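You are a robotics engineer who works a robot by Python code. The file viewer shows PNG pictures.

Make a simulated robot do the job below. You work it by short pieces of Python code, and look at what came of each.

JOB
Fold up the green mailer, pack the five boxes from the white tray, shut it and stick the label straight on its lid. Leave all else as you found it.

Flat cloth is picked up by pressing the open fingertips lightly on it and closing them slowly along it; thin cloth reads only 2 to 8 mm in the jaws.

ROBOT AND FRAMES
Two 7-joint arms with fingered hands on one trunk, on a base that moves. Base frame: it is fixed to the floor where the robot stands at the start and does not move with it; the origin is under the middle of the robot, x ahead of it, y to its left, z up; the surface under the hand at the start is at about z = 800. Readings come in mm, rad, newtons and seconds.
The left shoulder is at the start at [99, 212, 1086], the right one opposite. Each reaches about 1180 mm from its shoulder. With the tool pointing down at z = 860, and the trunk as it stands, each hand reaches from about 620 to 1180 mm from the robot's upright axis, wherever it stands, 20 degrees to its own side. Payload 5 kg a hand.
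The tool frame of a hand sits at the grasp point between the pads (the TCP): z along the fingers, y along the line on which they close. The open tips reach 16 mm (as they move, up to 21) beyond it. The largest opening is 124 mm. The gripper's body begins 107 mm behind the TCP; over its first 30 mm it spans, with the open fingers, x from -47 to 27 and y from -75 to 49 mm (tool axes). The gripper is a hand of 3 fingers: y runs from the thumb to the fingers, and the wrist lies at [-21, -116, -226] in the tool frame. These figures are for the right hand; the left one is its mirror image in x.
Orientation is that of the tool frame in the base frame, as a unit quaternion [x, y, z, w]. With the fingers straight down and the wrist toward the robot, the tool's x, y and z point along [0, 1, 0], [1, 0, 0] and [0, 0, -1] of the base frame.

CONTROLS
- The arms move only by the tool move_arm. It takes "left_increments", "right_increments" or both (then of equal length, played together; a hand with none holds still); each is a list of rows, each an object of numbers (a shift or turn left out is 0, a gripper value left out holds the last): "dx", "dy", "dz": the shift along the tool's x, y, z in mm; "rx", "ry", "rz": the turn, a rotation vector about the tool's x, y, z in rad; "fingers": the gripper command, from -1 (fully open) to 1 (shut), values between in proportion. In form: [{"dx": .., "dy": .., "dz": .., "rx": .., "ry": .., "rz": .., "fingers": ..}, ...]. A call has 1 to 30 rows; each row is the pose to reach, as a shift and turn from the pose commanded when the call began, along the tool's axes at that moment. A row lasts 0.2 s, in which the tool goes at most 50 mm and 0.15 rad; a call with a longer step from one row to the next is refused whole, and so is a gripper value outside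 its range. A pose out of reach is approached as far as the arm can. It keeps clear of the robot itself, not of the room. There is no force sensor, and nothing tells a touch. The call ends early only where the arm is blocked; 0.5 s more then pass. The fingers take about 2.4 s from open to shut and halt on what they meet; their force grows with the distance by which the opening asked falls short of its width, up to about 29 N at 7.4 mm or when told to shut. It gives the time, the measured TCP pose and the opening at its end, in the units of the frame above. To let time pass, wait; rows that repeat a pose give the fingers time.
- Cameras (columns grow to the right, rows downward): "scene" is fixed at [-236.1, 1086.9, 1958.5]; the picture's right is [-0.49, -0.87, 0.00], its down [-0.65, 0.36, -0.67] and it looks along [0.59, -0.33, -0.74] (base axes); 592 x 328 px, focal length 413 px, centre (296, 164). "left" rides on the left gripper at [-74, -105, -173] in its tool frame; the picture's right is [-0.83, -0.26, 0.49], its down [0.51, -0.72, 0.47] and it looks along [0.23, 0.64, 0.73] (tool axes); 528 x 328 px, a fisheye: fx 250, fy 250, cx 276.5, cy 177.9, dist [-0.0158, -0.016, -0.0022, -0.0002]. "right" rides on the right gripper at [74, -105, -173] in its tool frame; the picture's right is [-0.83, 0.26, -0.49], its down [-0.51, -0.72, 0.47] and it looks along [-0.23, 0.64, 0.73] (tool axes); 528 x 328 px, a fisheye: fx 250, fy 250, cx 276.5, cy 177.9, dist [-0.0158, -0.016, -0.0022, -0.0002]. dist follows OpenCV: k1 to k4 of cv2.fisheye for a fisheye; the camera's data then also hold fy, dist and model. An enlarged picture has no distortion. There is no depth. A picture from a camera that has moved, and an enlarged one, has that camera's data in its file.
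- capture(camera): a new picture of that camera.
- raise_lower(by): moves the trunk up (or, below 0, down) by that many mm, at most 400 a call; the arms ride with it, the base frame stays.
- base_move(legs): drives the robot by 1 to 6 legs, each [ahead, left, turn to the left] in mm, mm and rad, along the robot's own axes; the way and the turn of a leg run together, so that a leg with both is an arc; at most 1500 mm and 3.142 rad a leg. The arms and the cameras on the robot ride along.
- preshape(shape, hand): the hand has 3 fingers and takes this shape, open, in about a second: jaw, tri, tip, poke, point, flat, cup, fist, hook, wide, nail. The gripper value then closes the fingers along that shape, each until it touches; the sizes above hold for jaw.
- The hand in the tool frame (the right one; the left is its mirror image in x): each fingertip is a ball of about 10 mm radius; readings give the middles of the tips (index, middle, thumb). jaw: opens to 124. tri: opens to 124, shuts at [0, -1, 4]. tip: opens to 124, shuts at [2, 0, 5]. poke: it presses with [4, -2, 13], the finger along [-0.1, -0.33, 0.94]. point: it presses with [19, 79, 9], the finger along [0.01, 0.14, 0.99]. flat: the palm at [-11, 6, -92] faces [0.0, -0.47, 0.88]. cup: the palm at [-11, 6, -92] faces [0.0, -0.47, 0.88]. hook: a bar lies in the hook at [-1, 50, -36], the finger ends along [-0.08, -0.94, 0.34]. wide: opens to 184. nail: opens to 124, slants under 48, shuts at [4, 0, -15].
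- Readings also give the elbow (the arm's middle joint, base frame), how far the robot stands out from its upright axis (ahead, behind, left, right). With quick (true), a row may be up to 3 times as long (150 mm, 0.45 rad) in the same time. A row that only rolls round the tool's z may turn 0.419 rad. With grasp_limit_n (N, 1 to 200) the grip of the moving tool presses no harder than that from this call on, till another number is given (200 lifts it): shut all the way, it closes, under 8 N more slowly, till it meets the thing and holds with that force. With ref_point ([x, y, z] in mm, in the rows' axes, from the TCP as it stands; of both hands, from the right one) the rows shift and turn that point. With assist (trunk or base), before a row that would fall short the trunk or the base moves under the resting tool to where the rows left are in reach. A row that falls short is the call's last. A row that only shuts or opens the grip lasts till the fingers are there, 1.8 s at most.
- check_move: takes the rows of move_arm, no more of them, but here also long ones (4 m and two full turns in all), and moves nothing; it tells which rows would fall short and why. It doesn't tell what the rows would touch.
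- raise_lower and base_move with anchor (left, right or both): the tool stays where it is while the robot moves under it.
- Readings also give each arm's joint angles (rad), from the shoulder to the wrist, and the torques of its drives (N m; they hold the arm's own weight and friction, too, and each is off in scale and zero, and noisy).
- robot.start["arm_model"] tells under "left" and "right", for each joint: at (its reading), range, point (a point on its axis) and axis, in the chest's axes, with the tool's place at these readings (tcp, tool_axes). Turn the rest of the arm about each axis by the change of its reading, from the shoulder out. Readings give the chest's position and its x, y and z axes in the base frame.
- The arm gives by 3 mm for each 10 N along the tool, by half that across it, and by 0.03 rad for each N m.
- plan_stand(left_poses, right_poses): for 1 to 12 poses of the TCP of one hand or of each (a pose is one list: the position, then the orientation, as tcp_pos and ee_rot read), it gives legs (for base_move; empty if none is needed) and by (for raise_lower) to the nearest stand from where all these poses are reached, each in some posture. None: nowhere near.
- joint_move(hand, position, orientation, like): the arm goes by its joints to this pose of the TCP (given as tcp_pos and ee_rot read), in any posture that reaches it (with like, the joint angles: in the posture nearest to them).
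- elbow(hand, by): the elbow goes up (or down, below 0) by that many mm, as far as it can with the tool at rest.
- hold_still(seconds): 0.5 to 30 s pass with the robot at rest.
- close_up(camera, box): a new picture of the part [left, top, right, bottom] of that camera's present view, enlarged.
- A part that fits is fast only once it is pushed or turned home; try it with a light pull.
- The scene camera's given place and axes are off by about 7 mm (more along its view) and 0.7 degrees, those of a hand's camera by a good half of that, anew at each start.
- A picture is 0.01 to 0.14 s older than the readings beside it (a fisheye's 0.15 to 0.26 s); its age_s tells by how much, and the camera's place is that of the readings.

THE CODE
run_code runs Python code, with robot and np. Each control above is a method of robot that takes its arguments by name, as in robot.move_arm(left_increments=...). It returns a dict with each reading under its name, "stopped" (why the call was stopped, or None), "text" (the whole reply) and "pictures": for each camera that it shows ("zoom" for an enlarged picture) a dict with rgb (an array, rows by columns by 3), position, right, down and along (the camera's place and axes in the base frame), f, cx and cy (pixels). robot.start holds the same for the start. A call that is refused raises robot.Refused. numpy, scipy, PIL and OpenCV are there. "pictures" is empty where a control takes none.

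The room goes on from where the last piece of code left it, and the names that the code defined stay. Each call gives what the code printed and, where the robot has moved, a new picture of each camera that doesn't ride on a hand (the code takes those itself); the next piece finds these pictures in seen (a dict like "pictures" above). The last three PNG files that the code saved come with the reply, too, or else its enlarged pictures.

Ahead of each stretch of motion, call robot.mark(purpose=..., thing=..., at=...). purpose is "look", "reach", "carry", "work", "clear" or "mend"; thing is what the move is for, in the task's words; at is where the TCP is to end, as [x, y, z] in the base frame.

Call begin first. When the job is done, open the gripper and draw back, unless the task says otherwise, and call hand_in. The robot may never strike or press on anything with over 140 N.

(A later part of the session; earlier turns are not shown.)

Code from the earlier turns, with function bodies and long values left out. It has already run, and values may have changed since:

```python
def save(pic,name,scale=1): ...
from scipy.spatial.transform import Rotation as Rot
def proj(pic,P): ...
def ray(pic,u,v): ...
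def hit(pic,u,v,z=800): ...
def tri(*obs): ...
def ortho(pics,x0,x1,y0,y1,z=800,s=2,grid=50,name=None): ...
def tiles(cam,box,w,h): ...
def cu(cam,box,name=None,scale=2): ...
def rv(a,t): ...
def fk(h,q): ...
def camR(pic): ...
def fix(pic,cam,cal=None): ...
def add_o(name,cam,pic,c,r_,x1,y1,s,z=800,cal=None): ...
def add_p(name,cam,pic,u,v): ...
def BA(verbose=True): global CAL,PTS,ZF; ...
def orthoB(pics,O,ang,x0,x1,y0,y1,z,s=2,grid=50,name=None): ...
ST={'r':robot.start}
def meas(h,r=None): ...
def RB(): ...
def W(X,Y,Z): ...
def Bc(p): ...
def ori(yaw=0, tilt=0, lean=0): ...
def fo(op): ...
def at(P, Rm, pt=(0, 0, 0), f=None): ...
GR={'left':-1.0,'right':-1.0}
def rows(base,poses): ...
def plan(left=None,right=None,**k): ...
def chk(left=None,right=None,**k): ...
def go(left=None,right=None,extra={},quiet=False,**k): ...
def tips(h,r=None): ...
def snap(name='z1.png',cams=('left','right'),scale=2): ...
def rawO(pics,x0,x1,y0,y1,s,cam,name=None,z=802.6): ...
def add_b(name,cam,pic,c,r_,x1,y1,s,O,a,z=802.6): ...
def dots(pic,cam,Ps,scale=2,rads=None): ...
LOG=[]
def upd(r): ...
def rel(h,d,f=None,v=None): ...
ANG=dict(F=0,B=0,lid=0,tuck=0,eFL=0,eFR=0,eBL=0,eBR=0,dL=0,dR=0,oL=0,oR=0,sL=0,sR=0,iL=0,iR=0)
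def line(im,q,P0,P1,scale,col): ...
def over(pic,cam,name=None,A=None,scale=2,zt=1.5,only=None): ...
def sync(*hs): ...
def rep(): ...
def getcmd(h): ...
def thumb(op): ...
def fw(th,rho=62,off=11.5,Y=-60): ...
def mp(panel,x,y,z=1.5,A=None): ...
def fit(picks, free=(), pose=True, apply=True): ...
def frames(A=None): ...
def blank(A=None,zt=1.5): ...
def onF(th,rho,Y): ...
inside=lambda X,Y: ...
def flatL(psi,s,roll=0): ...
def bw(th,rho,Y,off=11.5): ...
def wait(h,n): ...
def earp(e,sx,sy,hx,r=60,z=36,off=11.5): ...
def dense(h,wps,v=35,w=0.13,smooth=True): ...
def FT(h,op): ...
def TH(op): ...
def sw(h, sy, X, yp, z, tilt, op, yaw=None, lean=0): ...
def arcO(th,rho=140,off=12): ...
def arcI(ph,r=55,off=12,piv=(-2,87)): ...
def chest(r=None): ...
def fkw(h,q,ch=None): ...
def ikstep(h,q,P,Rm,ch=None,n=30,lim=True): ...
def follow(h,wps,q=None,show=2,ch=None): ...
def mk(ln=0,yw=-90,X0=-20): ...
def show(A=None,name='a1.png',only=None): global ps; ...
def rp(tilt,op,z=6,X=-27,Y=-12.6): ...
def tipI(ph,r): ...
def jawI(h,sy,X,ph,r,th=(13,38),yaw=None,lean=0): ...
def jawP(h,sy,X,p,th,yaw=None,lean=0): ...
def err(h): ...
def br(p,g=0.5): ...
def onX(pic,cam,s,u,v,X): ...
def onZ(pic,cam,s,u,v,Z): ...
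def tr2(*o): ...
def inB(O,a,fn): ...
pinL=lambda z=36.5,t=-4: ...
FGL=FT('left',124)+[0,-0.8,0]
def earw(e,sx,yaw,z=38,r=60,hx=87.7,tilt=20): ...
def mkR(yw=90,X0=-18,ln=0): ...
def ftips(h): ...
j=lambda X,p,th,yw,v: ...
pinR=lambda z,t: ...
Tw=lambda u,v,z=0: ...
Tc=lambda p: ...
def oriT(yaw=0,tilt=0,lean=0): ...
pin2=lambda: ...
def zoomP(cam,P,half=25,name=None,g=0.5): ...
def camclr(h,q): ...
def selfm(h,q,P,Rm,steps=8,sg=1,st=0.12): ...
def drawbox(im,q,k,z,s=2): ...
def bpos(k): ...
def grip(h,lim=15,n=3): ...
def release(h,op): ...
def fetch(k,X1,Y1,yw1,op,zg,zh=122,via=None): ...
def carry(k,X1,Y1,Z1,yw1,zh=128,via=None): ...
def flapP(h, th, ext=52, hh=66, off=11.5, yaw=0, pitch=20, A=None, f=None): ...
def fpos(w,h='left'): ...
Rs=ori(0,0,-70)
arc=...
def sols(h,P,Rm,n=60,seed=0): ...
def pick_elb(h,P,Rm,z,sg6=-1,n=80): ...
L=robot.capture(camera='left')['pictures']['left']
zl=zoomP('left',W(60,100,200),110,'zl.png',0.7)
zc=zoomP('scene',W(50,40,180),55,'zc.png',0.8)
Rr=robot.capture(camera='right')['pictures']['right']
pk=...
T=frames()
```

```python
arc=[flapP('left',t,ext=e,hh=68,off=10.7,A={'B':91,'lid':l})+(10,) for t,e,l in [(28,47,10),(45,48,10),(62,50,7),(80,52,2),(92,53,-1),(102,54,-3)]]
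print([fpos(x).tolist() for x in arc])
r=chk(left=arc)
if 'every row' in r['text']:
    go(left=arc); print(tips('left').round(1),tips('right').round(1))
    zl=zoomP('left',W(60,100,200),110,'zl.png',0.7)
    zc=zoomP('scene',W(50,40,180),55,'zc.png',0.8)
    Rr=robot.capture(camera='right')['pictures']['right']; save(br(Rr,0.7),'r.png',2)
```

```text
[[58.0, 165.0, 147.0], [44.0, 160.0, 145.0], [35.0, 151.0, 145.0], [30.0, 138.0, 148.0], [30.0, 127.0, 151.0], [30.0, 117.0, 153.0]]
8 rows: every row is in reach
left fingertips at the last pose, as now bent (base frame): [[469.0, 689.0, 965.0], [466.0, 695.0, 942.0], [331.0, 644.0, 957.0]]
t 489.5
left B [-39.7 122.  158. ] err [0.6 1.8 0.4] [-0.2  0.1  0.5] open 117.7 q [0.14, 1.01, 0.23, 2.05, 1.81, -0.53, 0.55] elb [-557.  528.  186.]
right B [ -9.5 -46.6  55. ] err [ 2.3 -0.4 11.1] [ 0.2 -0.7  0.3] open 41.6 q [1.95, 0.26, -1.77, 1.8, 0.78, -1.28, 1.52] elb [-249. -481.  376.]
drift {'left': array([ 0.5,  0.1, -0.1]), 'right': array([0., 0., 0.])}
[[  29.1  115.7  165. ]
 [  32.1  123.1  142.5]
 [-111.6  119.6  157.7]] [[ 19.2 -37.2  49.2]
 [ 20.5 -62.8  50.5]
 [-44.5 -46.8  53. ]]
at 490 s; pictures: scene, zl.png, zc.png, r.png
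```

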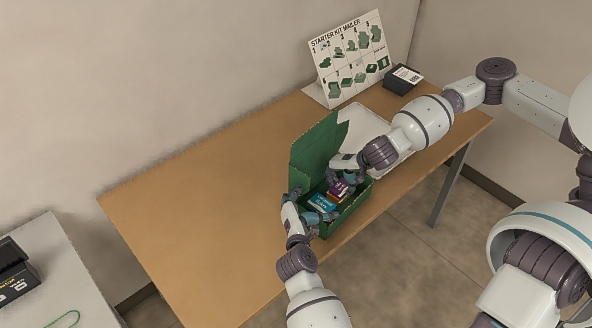

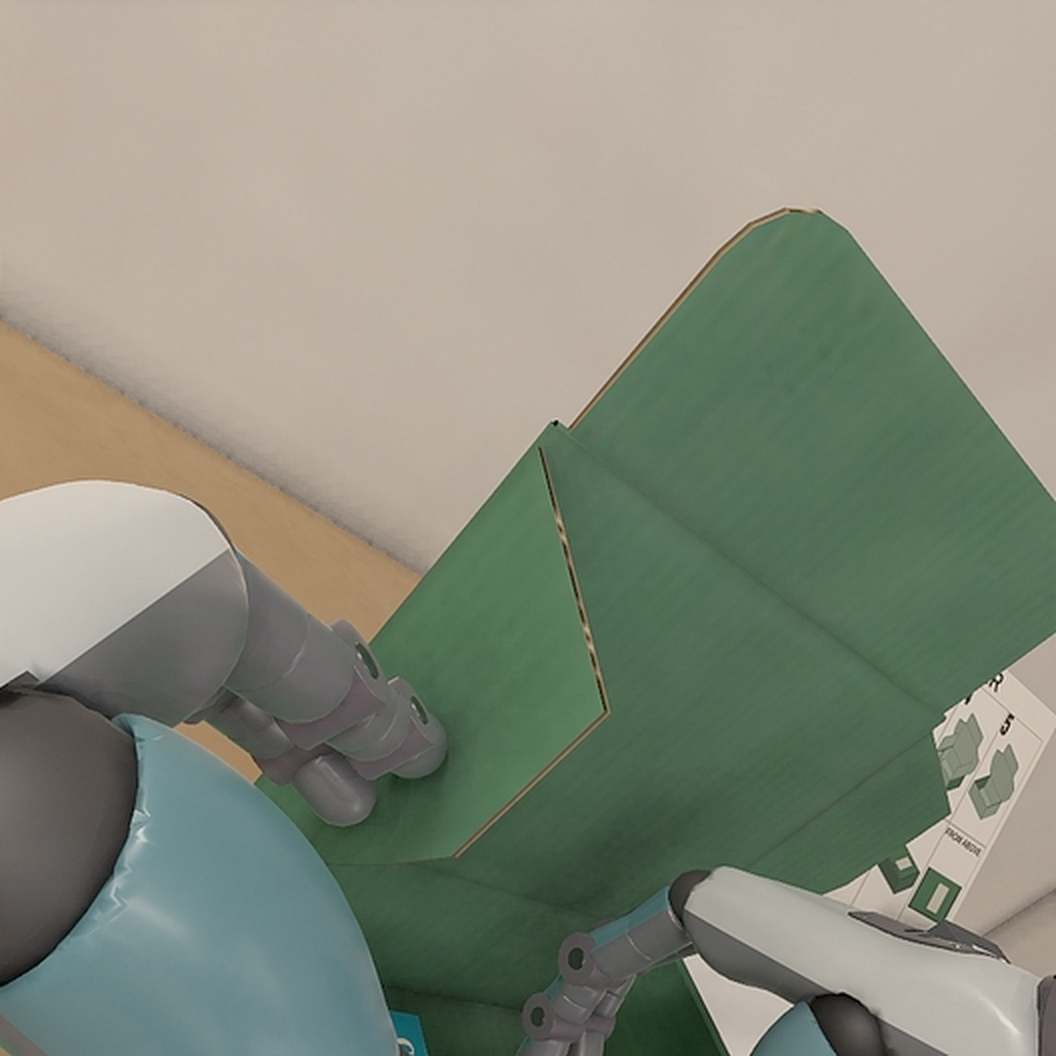

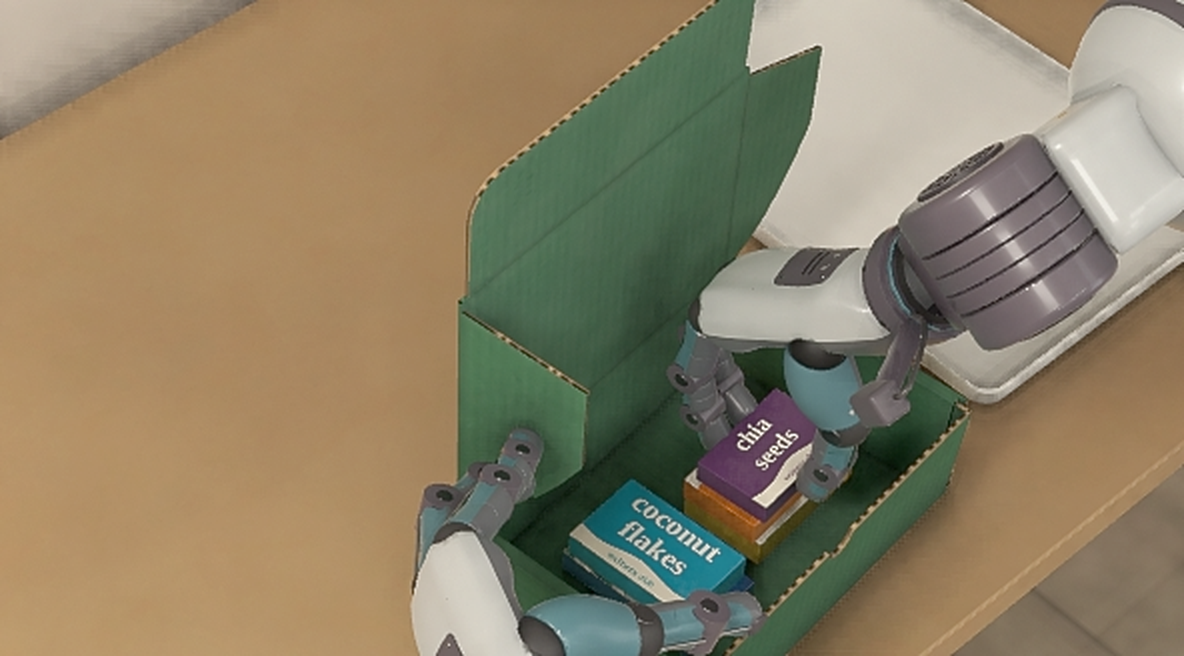

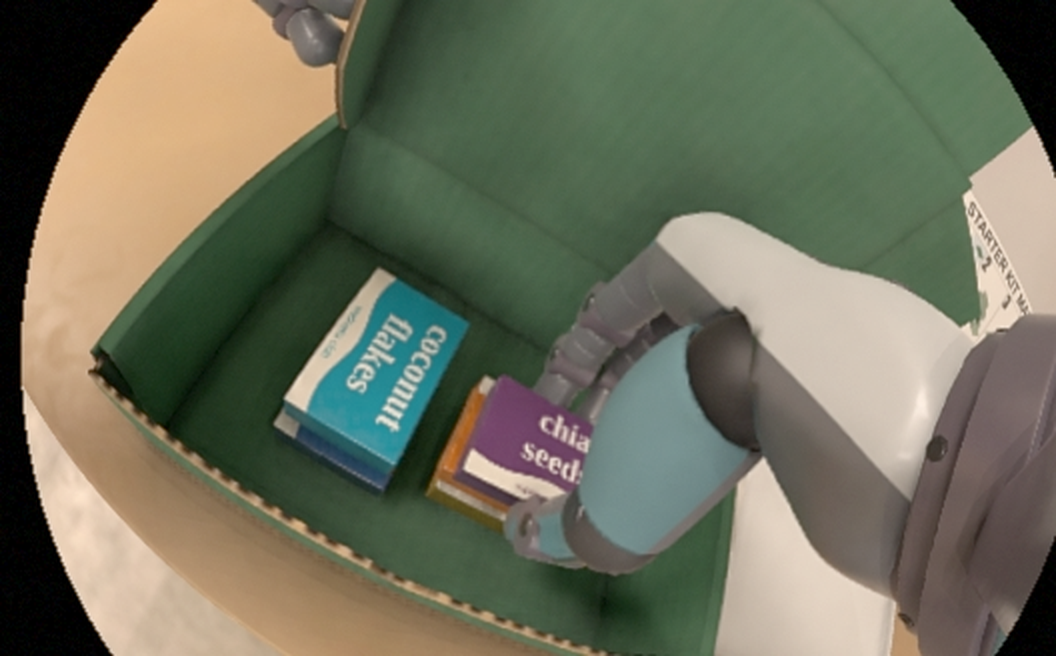

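```python
pk=[(zl,'left',2,607,712,'dL',298,190,1.5),(zl,'left',2,456,856,'dL',237.5,190,1.5),(zl,'left',2,556,423,'lid',330.5,118,1.5),(zl,'left',2,945,710,'lid',330.5,-118,3),(zl,'left',2,950,812,'dR',298,-190,3),
(zc,'scene',2,461,300,'lid',330.5,118,1.5),(zc,'scene',2,749,69,'lid',330.5,-118,1.5),(zc,'scene',2,821,47,'dR',298,-190,1.5),(zc,'scene',2,587,392,'dL',298,190,1.5),(zc,'scene',2,968,408,'F',-165.5,-125.5,1.5),
(Rr,'right',2,93,372,'F',-165.5,125.5,1.5),(Rr,'right',2,969,184,'lid',330.5,-118,3),(Rr,'right',2,330,220,'base',83,120,3)]
ANG['lid']=0; ANG['dL']=100
fit(pk,free=('B','lid','dL','dR'))
T=frames(); print([ (np.linalg.inv(T['dL'])@np.r_[t,1])[:3].round(1)-[166,118,1.5] for t in tips('left')[:2]])
```

```text
shift [ 0.1 -0.3  0.5] {'B': 90.5, 'lid': 1.9, 'dL': 107.4, 'dR': 2.0} res [1.5 2.1 1.6 1.4 1.3 2.7 0.8 0.9 1.3 0.2 1.4 2.2 1. ]
pose [477.2 570.2 800. ] 20.07617863003882
[array([ 84.2,  48.7, -12.9]), array([ 61.5,  44.5, -19.3])]
at 490 s; pictures: none, as the robot has not moved
```

```python
def thumbP(h,th,op,ext=52,hh=88,off=11,yaw=0,pitch=20,A=None):
    s=1 if h=='left' else -1; k='dL' if s>0 else 'dR'
    T=frames({**(A or {}),k:th})[k]
    P=(T@np.array([166+hh,s*(118+ext),1.5-off,1]))[:3]
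    return at(P,ori(s*yaw,0,-s*(90-pitch)),TH(op),fo(op))
def opfor(h,th,gap=1,A=None,**k):
    # opening that leaves the fingers just behind the lid
    w=thumbP(h,th,50,A=A,**k); t=Bc(w[0]+w[1]@TH(50)); Tl=np.linalg.inv(frames(A)['lid']); y=RB().T@w[1][:,1]
    z0=(Tl@np.r_[t,1])[2]; dz=(Tl[:3,:3]@y)[2]; return (1.5-11-gap-z0)/dz-20.5
sw_=[at((48,150,158),Rs,FGL,-1)+(20,),at((110,186,168),Rs,FGL),at((172,187,171),Rs,FGL),thumbP('left',56,124,off=22)+(20,)]
print([opfor('left',t).round(1) for t in (90,105,120,135,150,160)])
sq=[thumbP('left',t,op)+(11,) for t,op in [(58,124),(75,112),(92,85),(107,58)]]+[thumbP('left',t,opfor('left',t))+(9,) for t in (120,135,148,158)]
r=chk(left=sw_+sq); q=follow('left',sw_+sq,show=3)
if 'every row' in r['text']:
    go(left=sw_); print(tips('left').round(1),tips('right').round(1))
    zl=zoomP('left',W(60,120,180),100,'zl.png',0.7)
    zc=zoomP('scene',W(50,40,180),55,'zc.png',0.8)
```

```text
[np.float64(43.6), np.float64(44.6), np.float64(42.1), np.float64(36.1), np.float64(27.1), np.float64(19.7)]
21 rows: every row is in reach
left fingertips at the last pose, as now bent (base frame): [[588.0, 687.0, 978.0], [585.0, 692.0, 955.0], [450.0, 641.0, 970.0]]
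1 [ 0.1  1.   0.3  2.   1.9 -0.6  0.5] 0.0 elb [-552.  530.  183.]
4 [ 0.4  1.   0.2  1.8  2.  -0.7  0.4] 0.0 elb [-499.  520.  182.]
7 [ 0.7  1.  -0.1  1.6  1.9 -0.8  0.4] 0.0 elb [-423.  489.  175.]
10 [ 0.6  1.  -0.1  1.7  1.9 -0.7  0.4] 0.0 elb [-435.  496.  177.]
13 [ 0.6  1.  -0.1  1.8  1.9 -0.6  0.5] 0.0 elb [-447.  504.  182.]
16 [ 0.5  1.  -0.1  1.8  1.8 -0.6  0.5] 0.0 elb [-455.  509.  186.]
19 [ 0.6  1.  -0.1  1.9  1.8 -0.5  0.6] 0.0 elb [-447.  508.  188.]
21 [ 0.6  1.  -0.2  1.8  1.7 -0.5  0.7] 0.0 elb [-435.  501.  185.]
t 493.1
left B [121.8 171.5 170. ] err [ 0.6  2.7 -0.7] [-0.4 -0.1 -0.1] open 116.0 q [0.67, 0.96, -0.04, 1.61, 1.91, -0.75, 0.38] elb [-420.  483.  168.]
right B [-10.2 -46.4  55. ] err [ 2.  -0.5 11.1] [ 0.2 -0.7  0.3] open 41.6 q [1.95, 0.25, -1.77, 1.8, 0.78, -1.28, 1.52] elb [-253. -478.  376.]
drift {'left': array([-0.7,  0.2, -0.2]), 'right': array([0., 0., 0.])}
[[192.8 163.8 176.9]
 [193.6 171.8 154.6]
 [ 49.9 169.8 169.6]] [[ 18.6 -37.2  49.2]
 [ 19.6 -62.8  50.5]
 [-45.2 -46.3  53. ]]
at 498 s; pictures: scene, zl.png, zc.png
```

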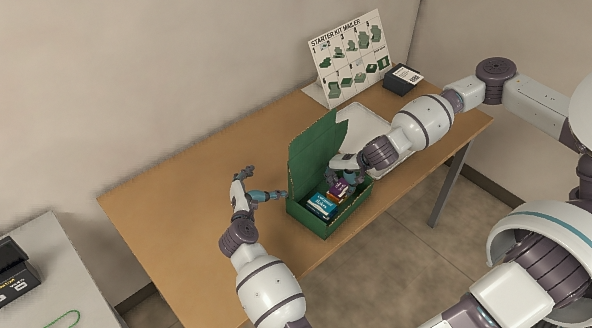

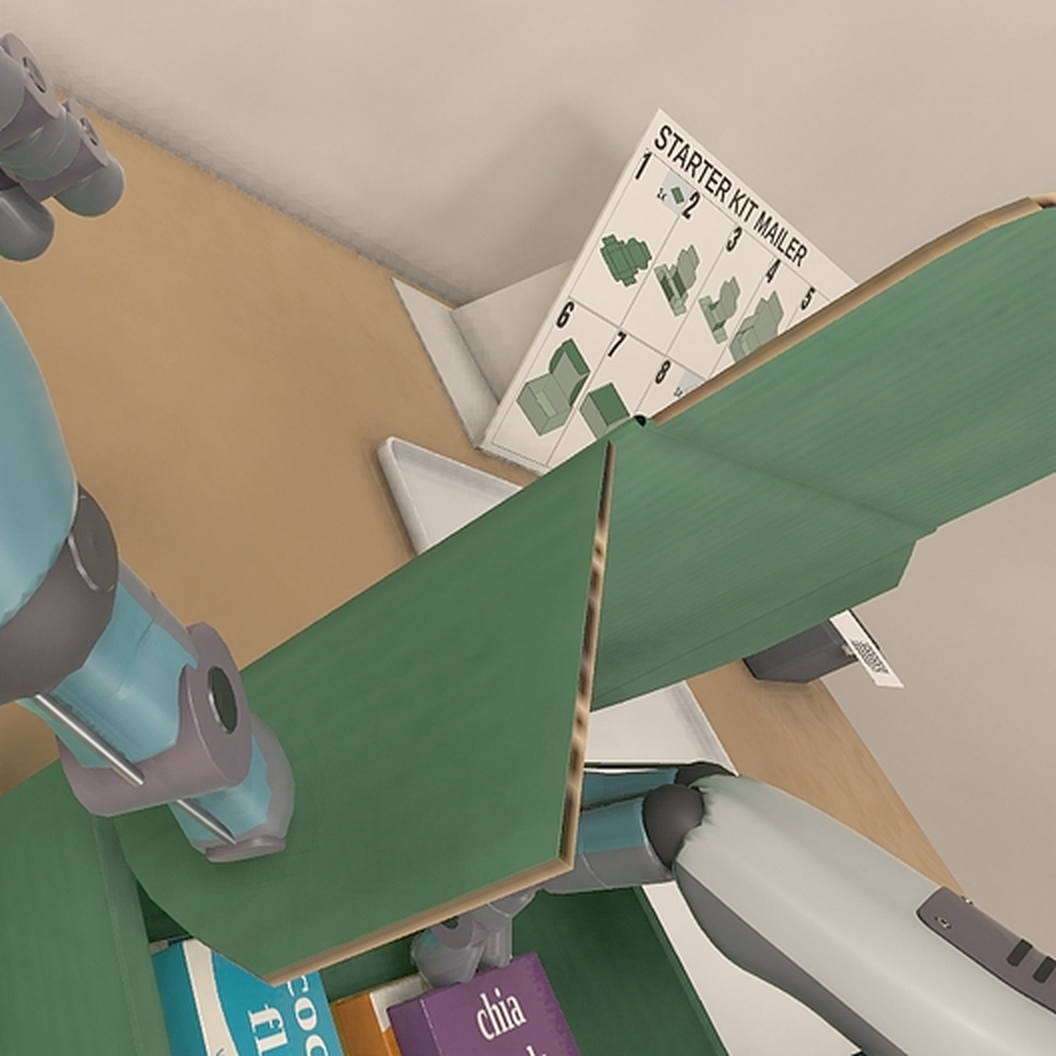

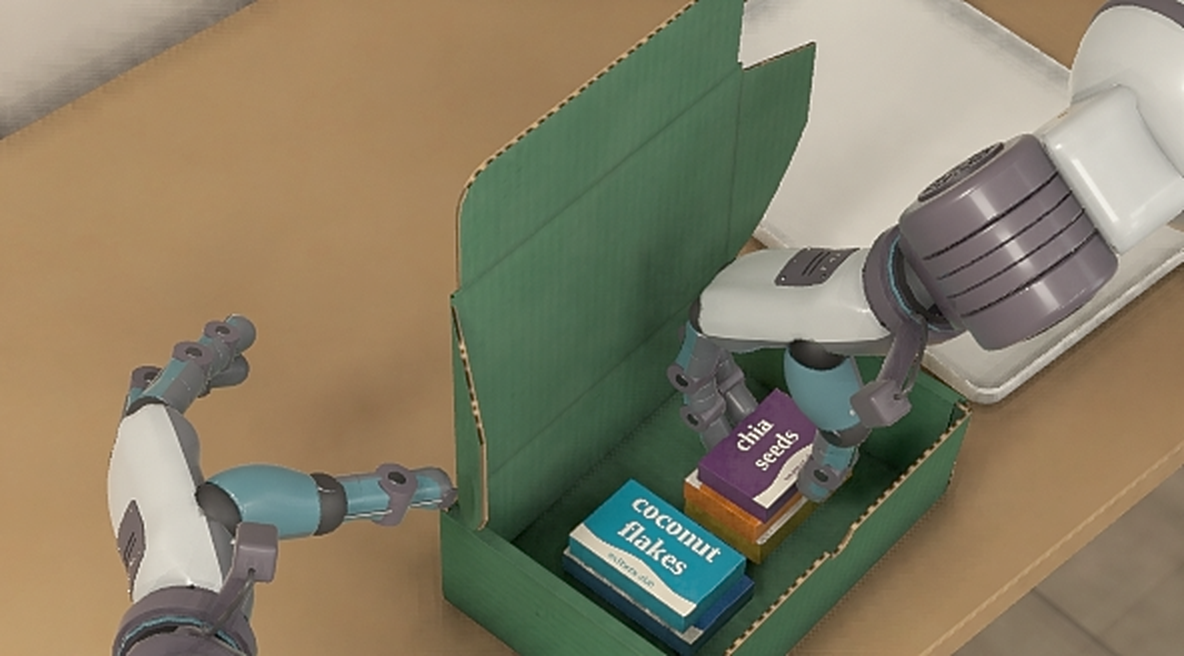

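```python
pk=[(zl,'left',2,567,864,'dL',298,190,1.5),(zl,'left',2,271,982,'dL',237.5,190,1.5),(zl,'left',2,641,421,'lid',330.5,118,1.5),(zl,'left',2,936,529,'lid',330.5,-118,3),(zl,'left',2,897,586,'dR',298,-190,3),
(zc,'scene',2,453,295,'lid',330.5,118,1.5),(zc,'scene',2,742,66,'lid',330.5,-118,1.5),(zc,'scene',2,815,44,'dR',298,-190,1.5),(zc,'scene',2,481,445,'dL',298,190,1.5),(zc,'scene',2,968,408,'F',-165.5,-125.5,1.5),(zc,'scene',2,444,597,'base',86,129,0)]
ANG['dL']=54
fit(pk,free=('lid','dL','dR'))
def sqz(h,ths=(120,135,148,158)):
    return [thumbP(h,t,op)+(12,) for t,op in [(60,122),(76,104),(92,78),(107,56)]]+[thumbP(h,t,opfor(h,t))+(8,) for t in ths]
sq=sqz('left')
r=chk(left=sq)
if 'every row' in r['text']:
    go(left=sq+[ (sq[-1][0]+[0,0,0.01],sq[-1][1],None,0.005)]); print(tips('left').round(1),tips('right').round(1))
    zl=zoomP('left',W(70,90,200),100,'zl.png',0.7)
    zc=zoomP('scene',W(70,80,180),32,'zc.png',0.8)
    Rr=robot.capture(camera='right')['pictures']['right']; save(br(Rr,0.7),'r.png',2)
```

```text
shift [-0.9 -0.2 -0.3] {'lid': 0.2, 'dL': 54.8, 'dR': 1.2} res [1.2 2.4 2.  1.9 2.3 2.7 0.9 1.7 3.3 1.3 0.9]
pose [476.5 569.8 800. ] 19.819165560418526
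14 rows: every row is in reach
left fingertips at the last pose, as now bent (base frame): [[589.0, 685.0, 979.0], [588.0, 692.0, 956.0], [453.0, 641.0, 971.0]]
t 504.2
left B [ 73.7  77.5 172.7] err [0.3 1.1 0.4] [-0.1 -0.   0.1] open 15.9 q [0.63, 1.0, -0.15, 1.84, 1.72, -0.57, 0.64] elb [-434.  492.  177.]
right B [ -8.9 -46.6  54.8] err [ 2.4 -0.7 11. ] [ 0.4 -0.8  0. ] open 41.6 q [1.94, 0.25, -1.78, 1.8, 0.78, -1.28, 1.52] elb [-250. -479.  376.]
drift {'left': array([-0.8, -0.8,  0.5]), 'right': array([-0.2, -0.2, -0. ])}
[[ 87.9  71.3 179.3]
 [ 89.5  79.3 156.5]
 [ 59.9  76.5 171.4]] [[ 19.9 -37.4  49.1]
 [ 20.2 -63.   50.4]
 [-44.  -46.6  52.7]]
at 505 s; pictures: scene, zl.png, zc.png, r.png
```

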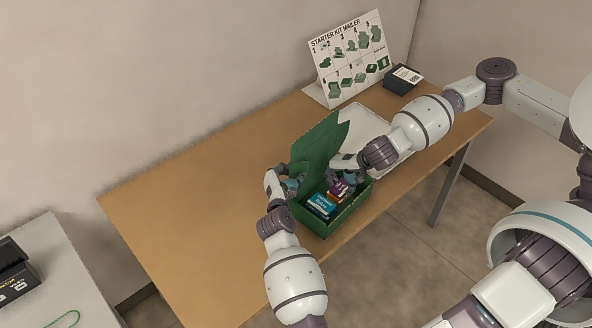

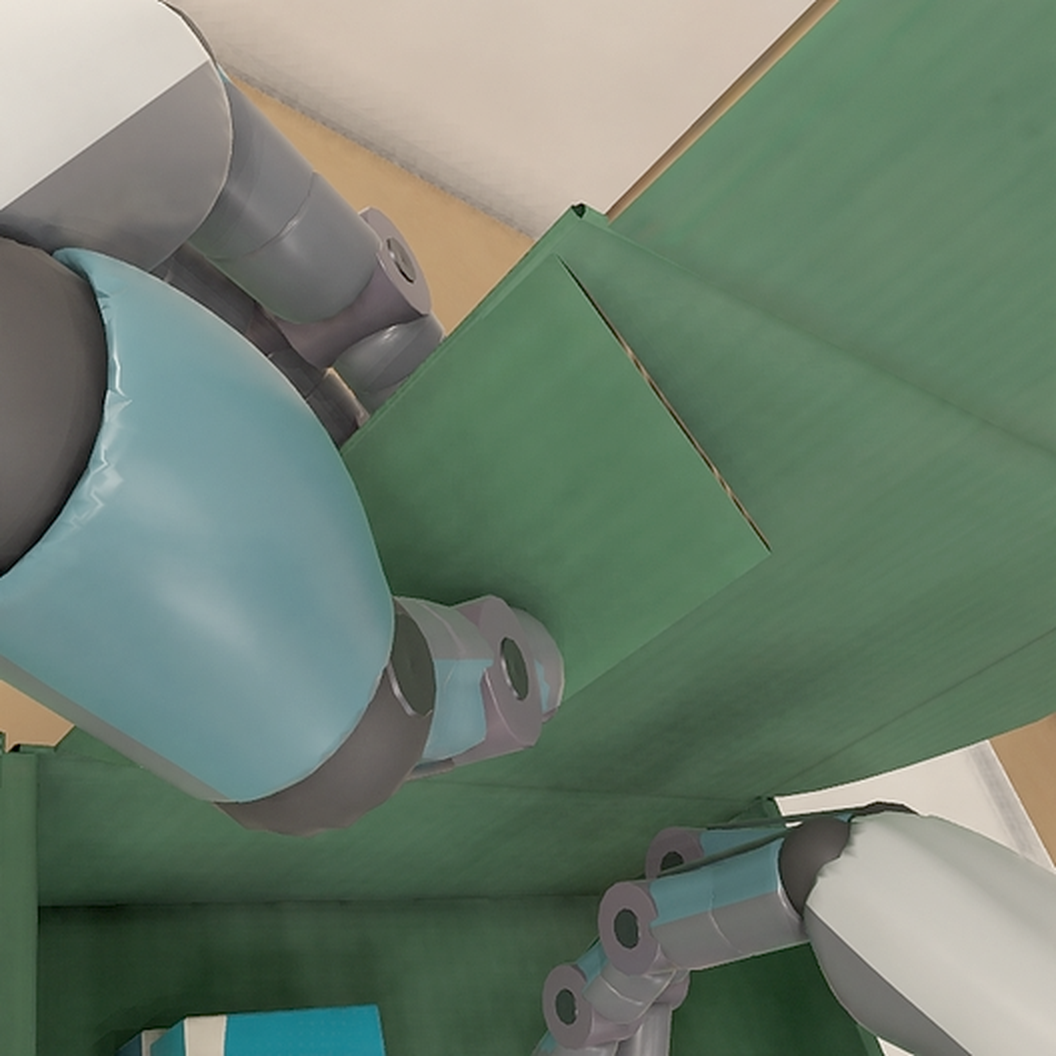

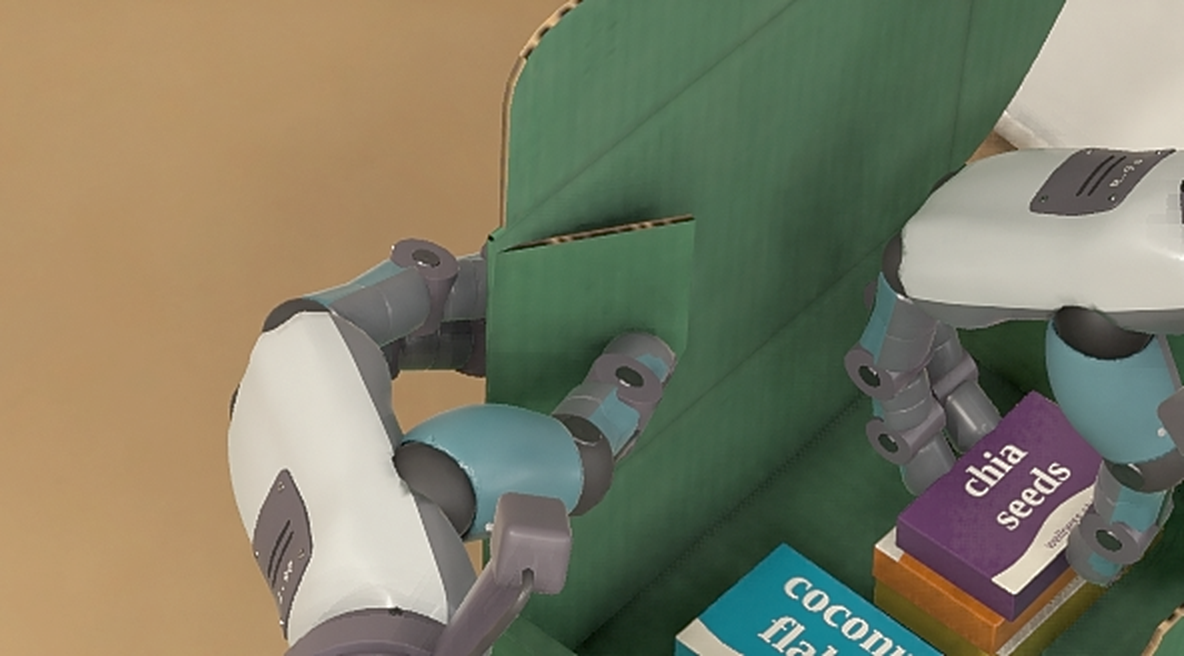

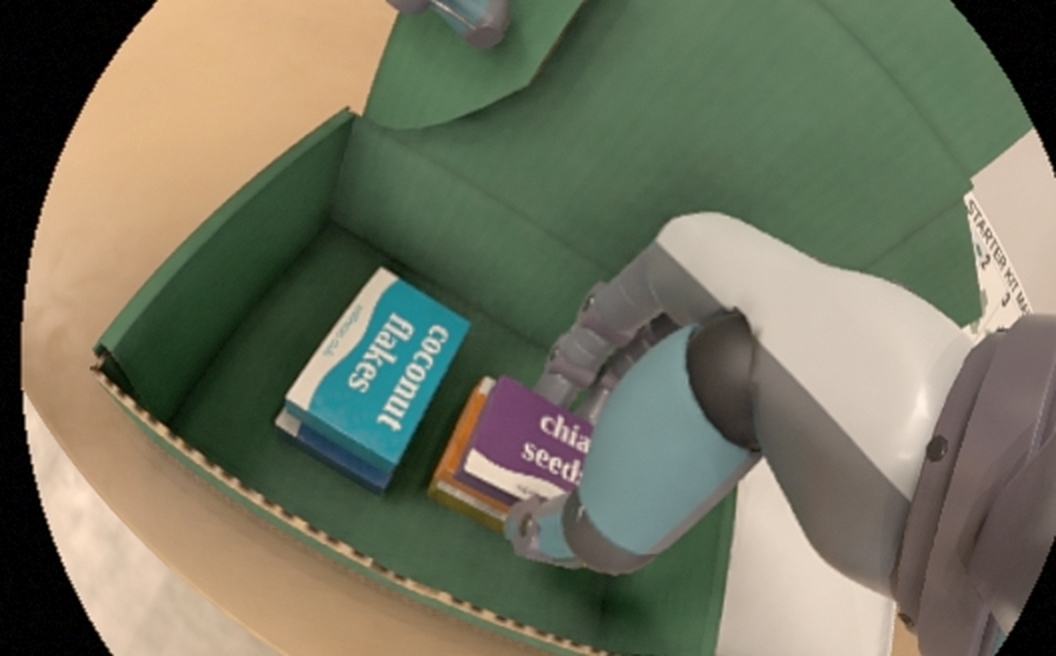

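```python
pk=[(zl,'left',2,769,549,'dL',298,190,0.5),(zl,'left',2,580,210,'lid',330.5,118,1.5),
(zc,'scene',2,492,238,'lid',330.5,118,1.5),(zc,'scene',2,693,217,'dL',298,190,1.5),(Rr,'right',2,528,85,'dL',237.5,190,1),(Rr,'right',2,971,184,'lid',330.5,-118,3),(Rr,'right',2,95,370,'F',-165.5,125.5,1.5)]
ANG['dL']=160
fit(pk,free=('lid','dL'),apply=False)
print(ftips('left').round(1), ST['r']['left_fingertips'], GR, opfor('left',158))
```

```text
shift [ 1.3 -0.8  0.1] {'lid': 2.0, 'dL': 163.9} res [1.2 2.1 1.9 2.1 2.  3.5 2.3]
[[ 89.9  70.9 178. ]
 [ 90.4  78.2 155. ]
 [ 56.7  73.3 171. ]] [[-8.3, 14.2, 3.6], [15.8, 15.8, 3.8], [0.9, -13.8, 1.4]] {'left': 0.6583632486581172, 'right': 1.0} 21.181478583196736
at 505 s; pictures: scene
```

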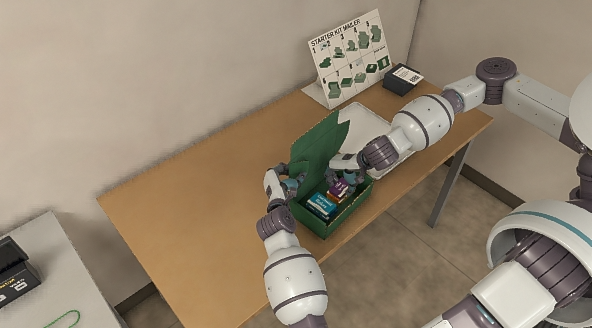

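```python
Rw=ori(0,0,-68)
w=[thumbP('left',135,62)+(14,),thumbP('left',108,92)+(16,),thumbP('left',88,120,off=20)+(22,),at((40,200,120),Rw,(0,0,0),-1),at((0,175,62),Rw,(0,0,0),-1)]
r=chk(left=w); q=follow('left',w,show=4)
robot.mark(purpose='clear',thing='left dust flap',at=w[-1][0].round(0).tolist())
if 'every row' in r['text']:
    go(left=w,quiet=True)
    robot.mark(purpose='reach',thing='left end of the mailer, to hold it',at=W(0,88,36).round(0).tolist())
    r=upd(robot.preshape(shape='wide',hand='left')); GR['left']=-1; rep()
    print(r['left_fingertips'],tips('left').round(1))
    L=robot.capture(camera='left')['pictures']['left']; save(L,'l.png',2)
    zc=zoomP('scene',W(20,100,120),50,'zc.png',0.8)
    Rr=robot.capture(camera='right')['pictures']['right']; save(br(Rr,0.7),'r.png',2)
```

```text
16 rows: every row is in reach
left fingertips at the last pose, as now bent (base frame): [[434.0, 734.0, 868.0], [432.0, 742.0, 845.0], [402.0, 726.0, 860.0]]
1 [ 0.6  1.  -0.1  1.8  1.7 -0.6  0.6] 0.0 elb [-436.  492.  177.]
5 [ 0.6  1.  -0.1  1.8  1.8 -0.6  0.6] 0.0 elb [-438.  492.  176.]
9 [ 0.6  1.  -0.1  1.7  1.8 -0.7  0.5] 0.0 elb [-438.  491.  175.]
13 [ 0.4  1.   0.1  1.7  1.9 -0.7  0.3] 0.0 elb [-489.  507.  172.]
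16 [ 0.2  0.9  0.1  1.8  1.9 -0.7  0.2] 0.0 elb [-546.  495.  139.]
t 509.5
left B [  0.1 175.5  63.9] err [-1.4 -1.9  1.4] [ 0.1 -0.3  0. ] open 175.8 q [0.24, 0.89, 0.16, 1.8, 1.93, -0.67, 0.22] elb [-545.  496.  137.]
right B [ -9.  -46.4  54.8] err [ 2.3 -0.4 11. ] [ 0.4 -0.8  0. ] open 41.6 q [1.95, 0.26, -1.77, 1.8, 0.78, -1.28, 1.52] elb [-250. -481.  374.]
drift {'left': array([1.5, 2.3, 0.5]), 'right': array([0., 0., 0.])}
[[-9.7, 99.9, -18.5], [15.8, 100.2, -15.7], [-0.1, -101.9, -16.4]] [[  99.9  189.1   80.5]
 [ 100.3  196.1   55.9]
 [-101.8  190.5   69.5]]
at 510 s; pictures: scene, l.png, zc.png, r.png
```

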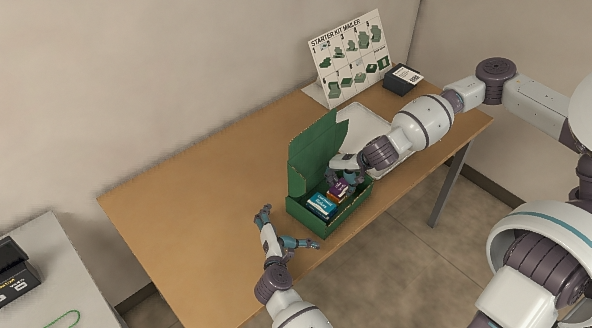

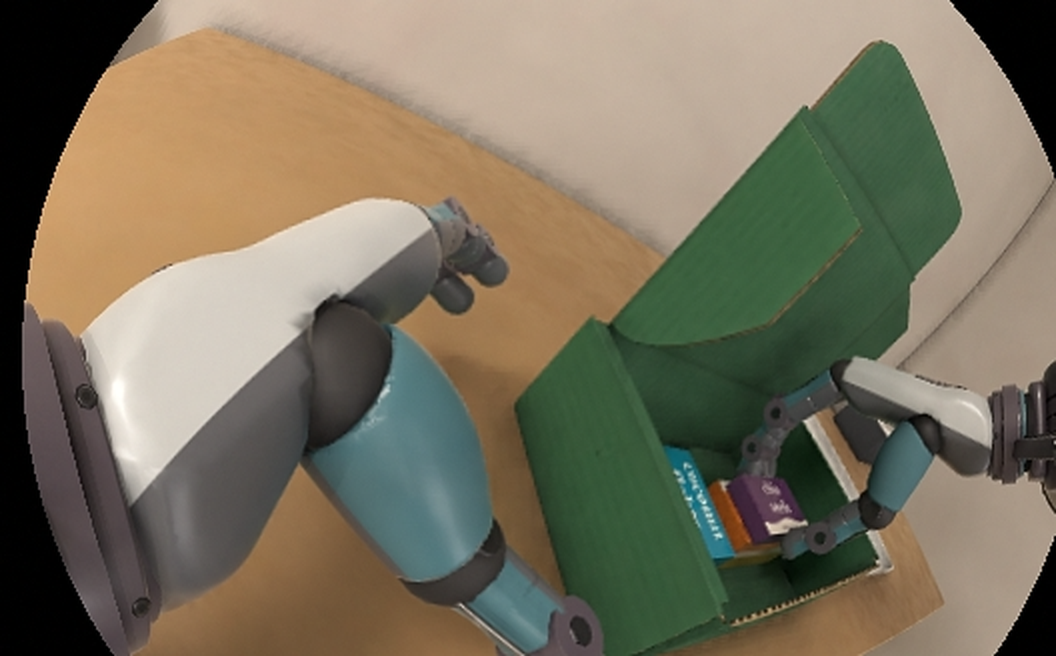

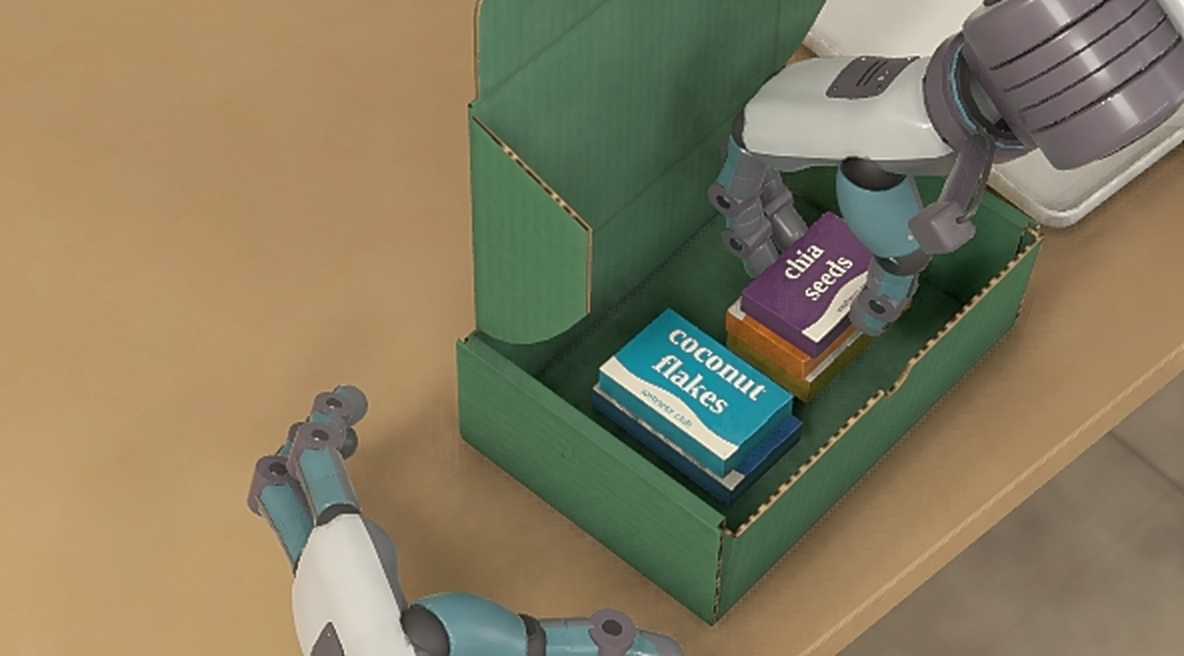

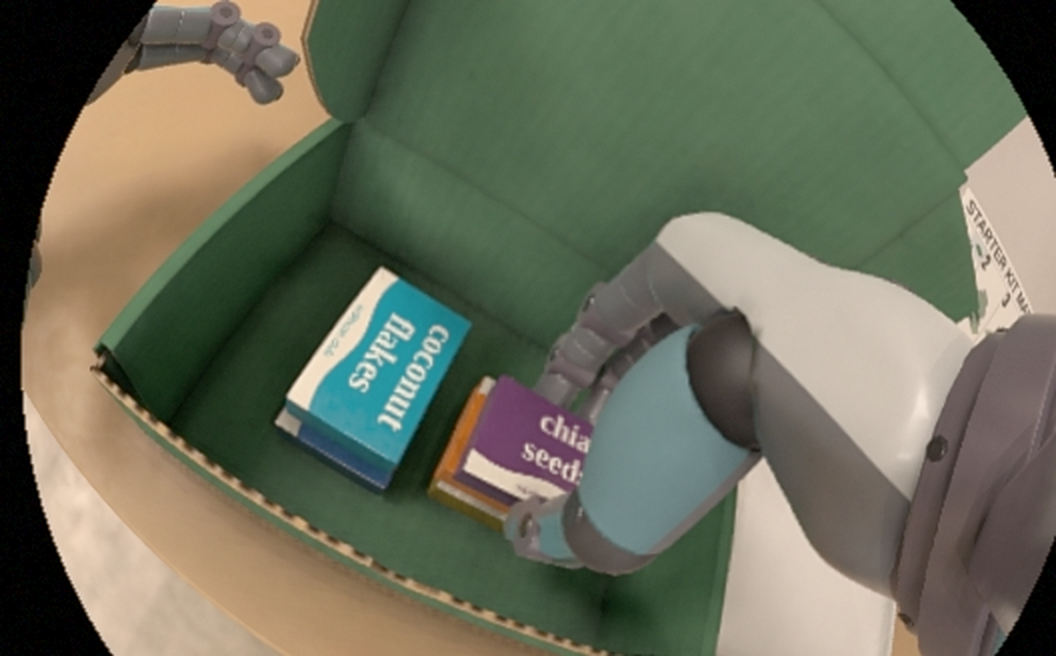

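```python
pk=[(L,'left',2,860,229,'dL',298,190,1),(L,'left',2,772,322,'dL',237.5,190,1),(L,'left',2,806,107,'lid',330.5,118,1.5),(L,'left',2,515,407,'base',86,129,0),(L,'left',2,878,565,'F',-165.5,-125.5,1.5),(L,'left',2,732,624,'F',-165.5,125.5,1.5),
(zc,'scene',2,472,104,'lid',330.5,118,1.5),(zc,'scene',2,589,228,'dL',298,190,1.5),(zc,'scene',2,462,437,'base',86,129,0),(zc,'scene',2,712,625,'base',-86,129,0),(zc,'scene',2,731,534,'F',-165.5,125.5,1.5),(zc,'scene',2,1041,235,'F',-165.5,-125.5,1.5),(Rr,'right',2,966,178,'lid',330.5,-118,3),(Rr,'right',2,95,370,'F',-165.5,125.5,1.5),(Rr,'right',2,303,37,'dL',237.5,190,1.5)]
ANG['dL']=95
fit(pk,free=('F','B','lid','dL'))
z2=zoomP('scene',W(-10,190,70),34,'z2.png',0.8)
z3=zoomP('left',W(90,150,50),50,'z3.png',0.7)
z4=zoomP('right',W(90,190,70),45,'z4.png',0.7)
```

```text
shift [ 0.  -0.5 -0.6] {'F': 85.7, 'B': 93.1, 'lid': -4.8, 'dL': 91.1} res [2.9 0.5 1.7 2.6 3.3 1.7 2.4 1.  1.  2.2 2.1 0.5 3.7 1.1 2.6]
pose [476.7 569.3 800. ] 19.208960069096506
at 510 s; pictures: z2.png, z3.png, z4.png
```

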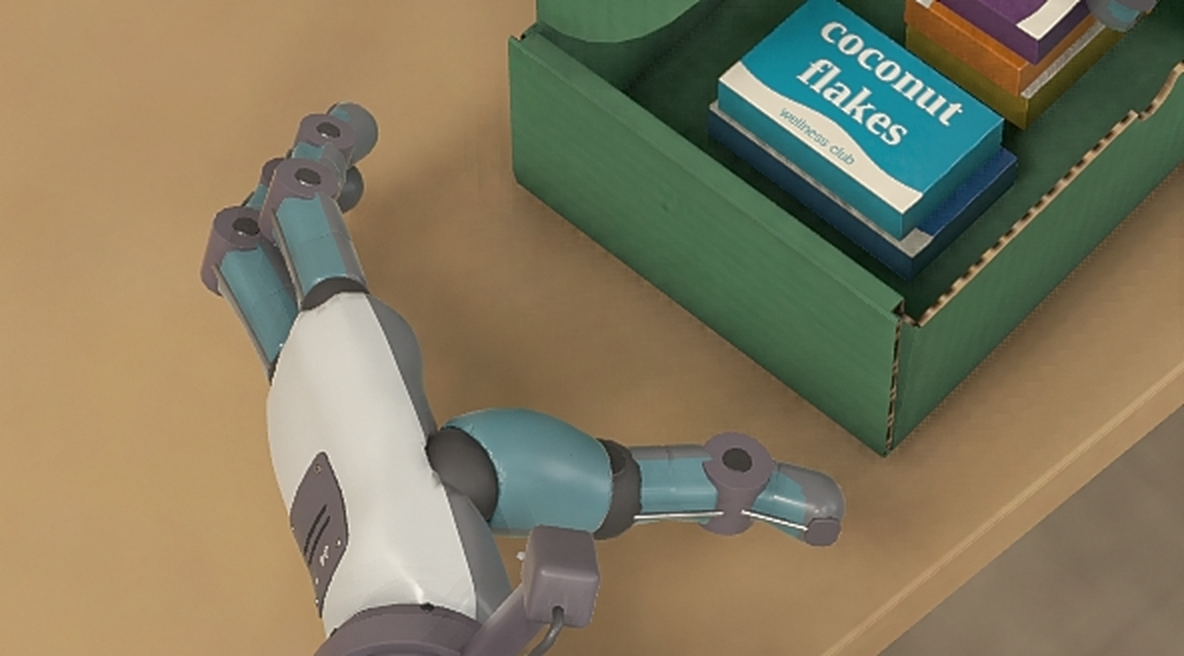

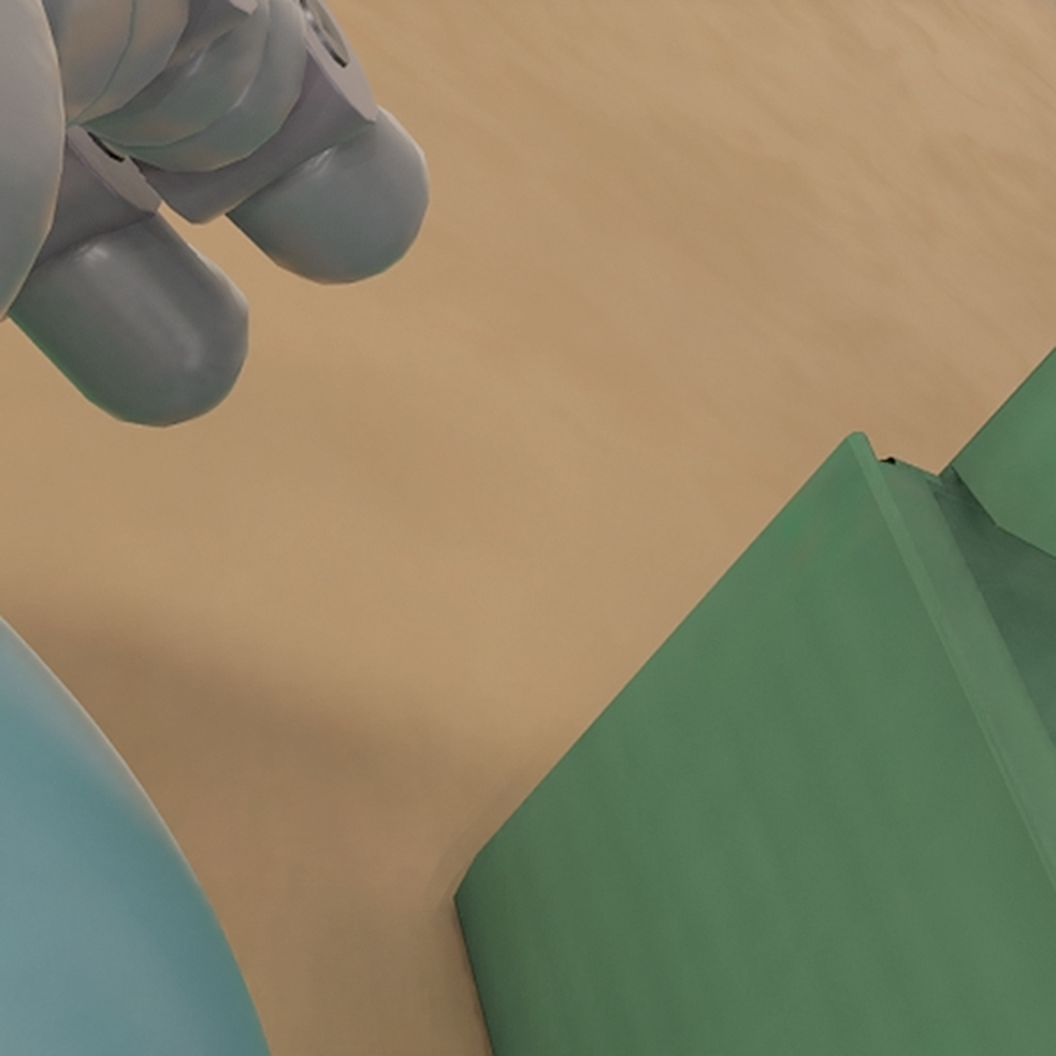

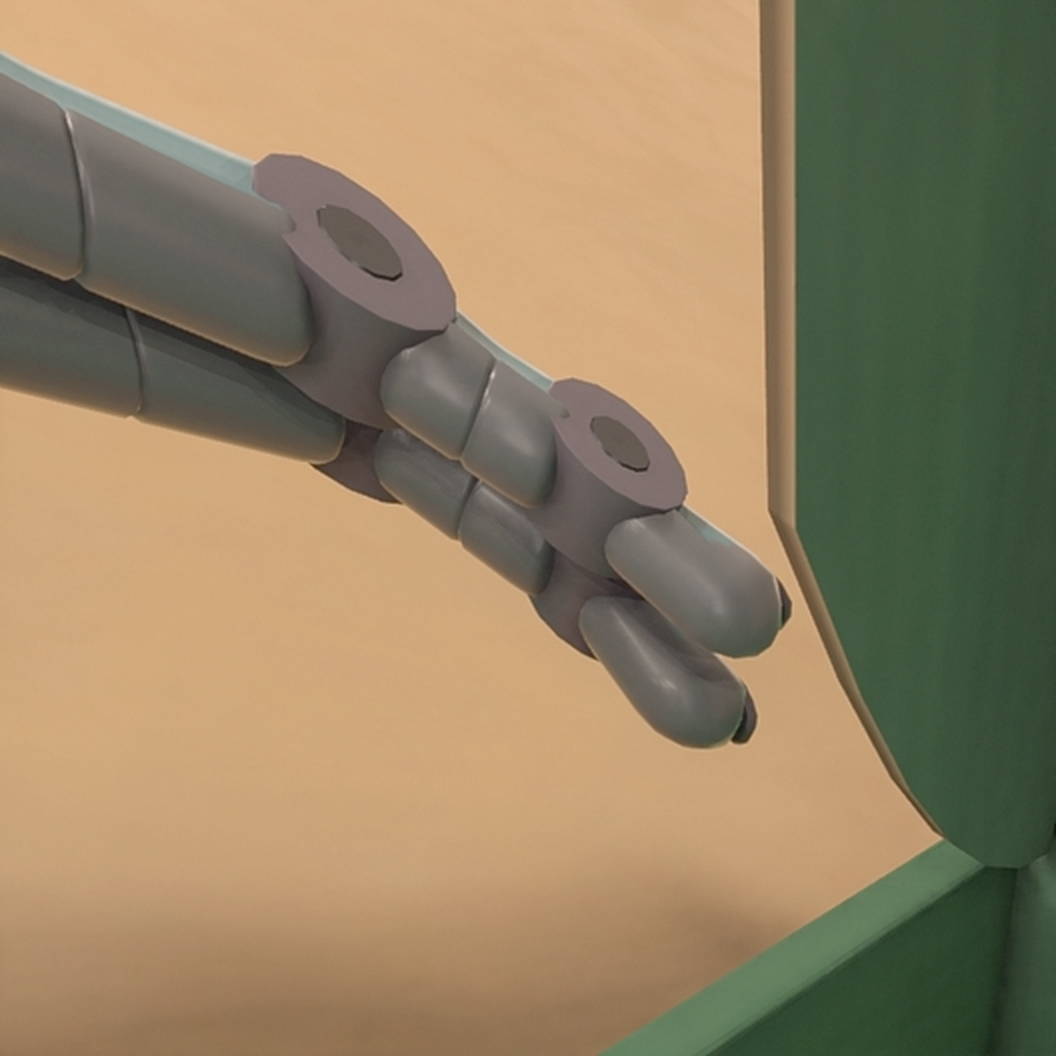

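```python
def edgeP(Xm,Y,Z,a,b,pitch=30,f=None):
    a=np.array(a,float); b=np.array(b,float); R0=ori(0,0,-(90-pitch)); d=R0@(b-a); d/=np.linalg.norm(d); x=RB()[:,0]
    ax=np.cross(d,x); Rm=Rot.from_rotvec(ax/np.linalg.norm(ax)*np.arcsin(np.linalg.norm(ax))).as_matrix()@R0
    return at((Xm,Y,Z),Rm,(a+b)/2,f)
fW=1-98/92.
a_,b_=(0,-59,3),(-8.3,58,4)
w=[edgeP(-8,165,100,a_,b_,30,-0.45),edgeP(-12,141,104,a_,b_,30,fW)+(12,)]
r=chk(left=w); q=follow('left',w,show=2)
robot.mark(purpose='reach',thing='top edge of the mailer\'s left wall, to steady it',at=edgeP(-12,134,90,a_,b_)[0].round(0).tolist())
if 'every row' in r['text']:
    go(left=w); print(ST['r']['left_fingertips'],tips('left').round(1),ftips('left').round(1))
    zl=zoomP('left',W(0,130,90),100,'zl.png',0.7)
    zc=zoomP('scene',W(0,130,90),24,'zc.png',0.8)
    zr=zoomP('right',W(-10,130,90),85,'zr.png',0.7)
```

```text
7 rows: every row is in reach
left fingertips at the last pose, as now bent (base frame): [[508.0, 751.0, 913.0], [503.0, 761.0, 892.0], [316.0, 679.0, 917.0]]
1 [ 0.2  0.9  0.2  1.8  1.9 -0.6  0.3] 0.0 elb [-549.  507.  159.]
3 [ 0.2  1.1  0.1  1.9  1.8 -0.6  0.5] 0.0 elb [-540.  534.  203.]
5 [ 0.2  1.1  0.1  1.9  1.7 -0.5  0.6] 0.0 elb [-532.  546.  229.]
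7 [ 0.2  1.1  0.1  2.   1.7 -0.5  0.7] 0.0 elb [-524.  548.  236.]
t 511.6
left B [-12.9 144.5 101.1] err [-0.7 -0.3 -0.8] [ 0.1 -0.   0. ] open 102.4 q [0.19, 1.15, 0.08, 1.98, 1.68, -0.49, 0.65] elb [-524.  547.  235.]
right B [ -8.6 -45.9  54.8] err [ 2.5 -0.3 11.3] [ 0.4 -0.8  0.1] open 41.6 q [1.95, 0.25, -1.77, 1.8, 0.78, -1.28, 1.52] elb [-245. -484.  374.]
drift {'left': array([-0.5, -1.3, -0.2]), 'right': array([-0.3,  0. , -0.3])}
[[-7.6, 58.9, 5.3], [15.7, 58.7, 5.2], [0.0, -63.6, 5.0]] [[ 46.4 138.6 101.7]
 [ 44.6 150.3  81.7]
 [-76.3 137.4 102.1]] [[ 46.7 139.  102. ]
 [ 45.3 150.1  83. ]
 [-75.4 138.2 103. ]]
at 512 s; pictures: scene, zl.png, zc.png, zr.png
```

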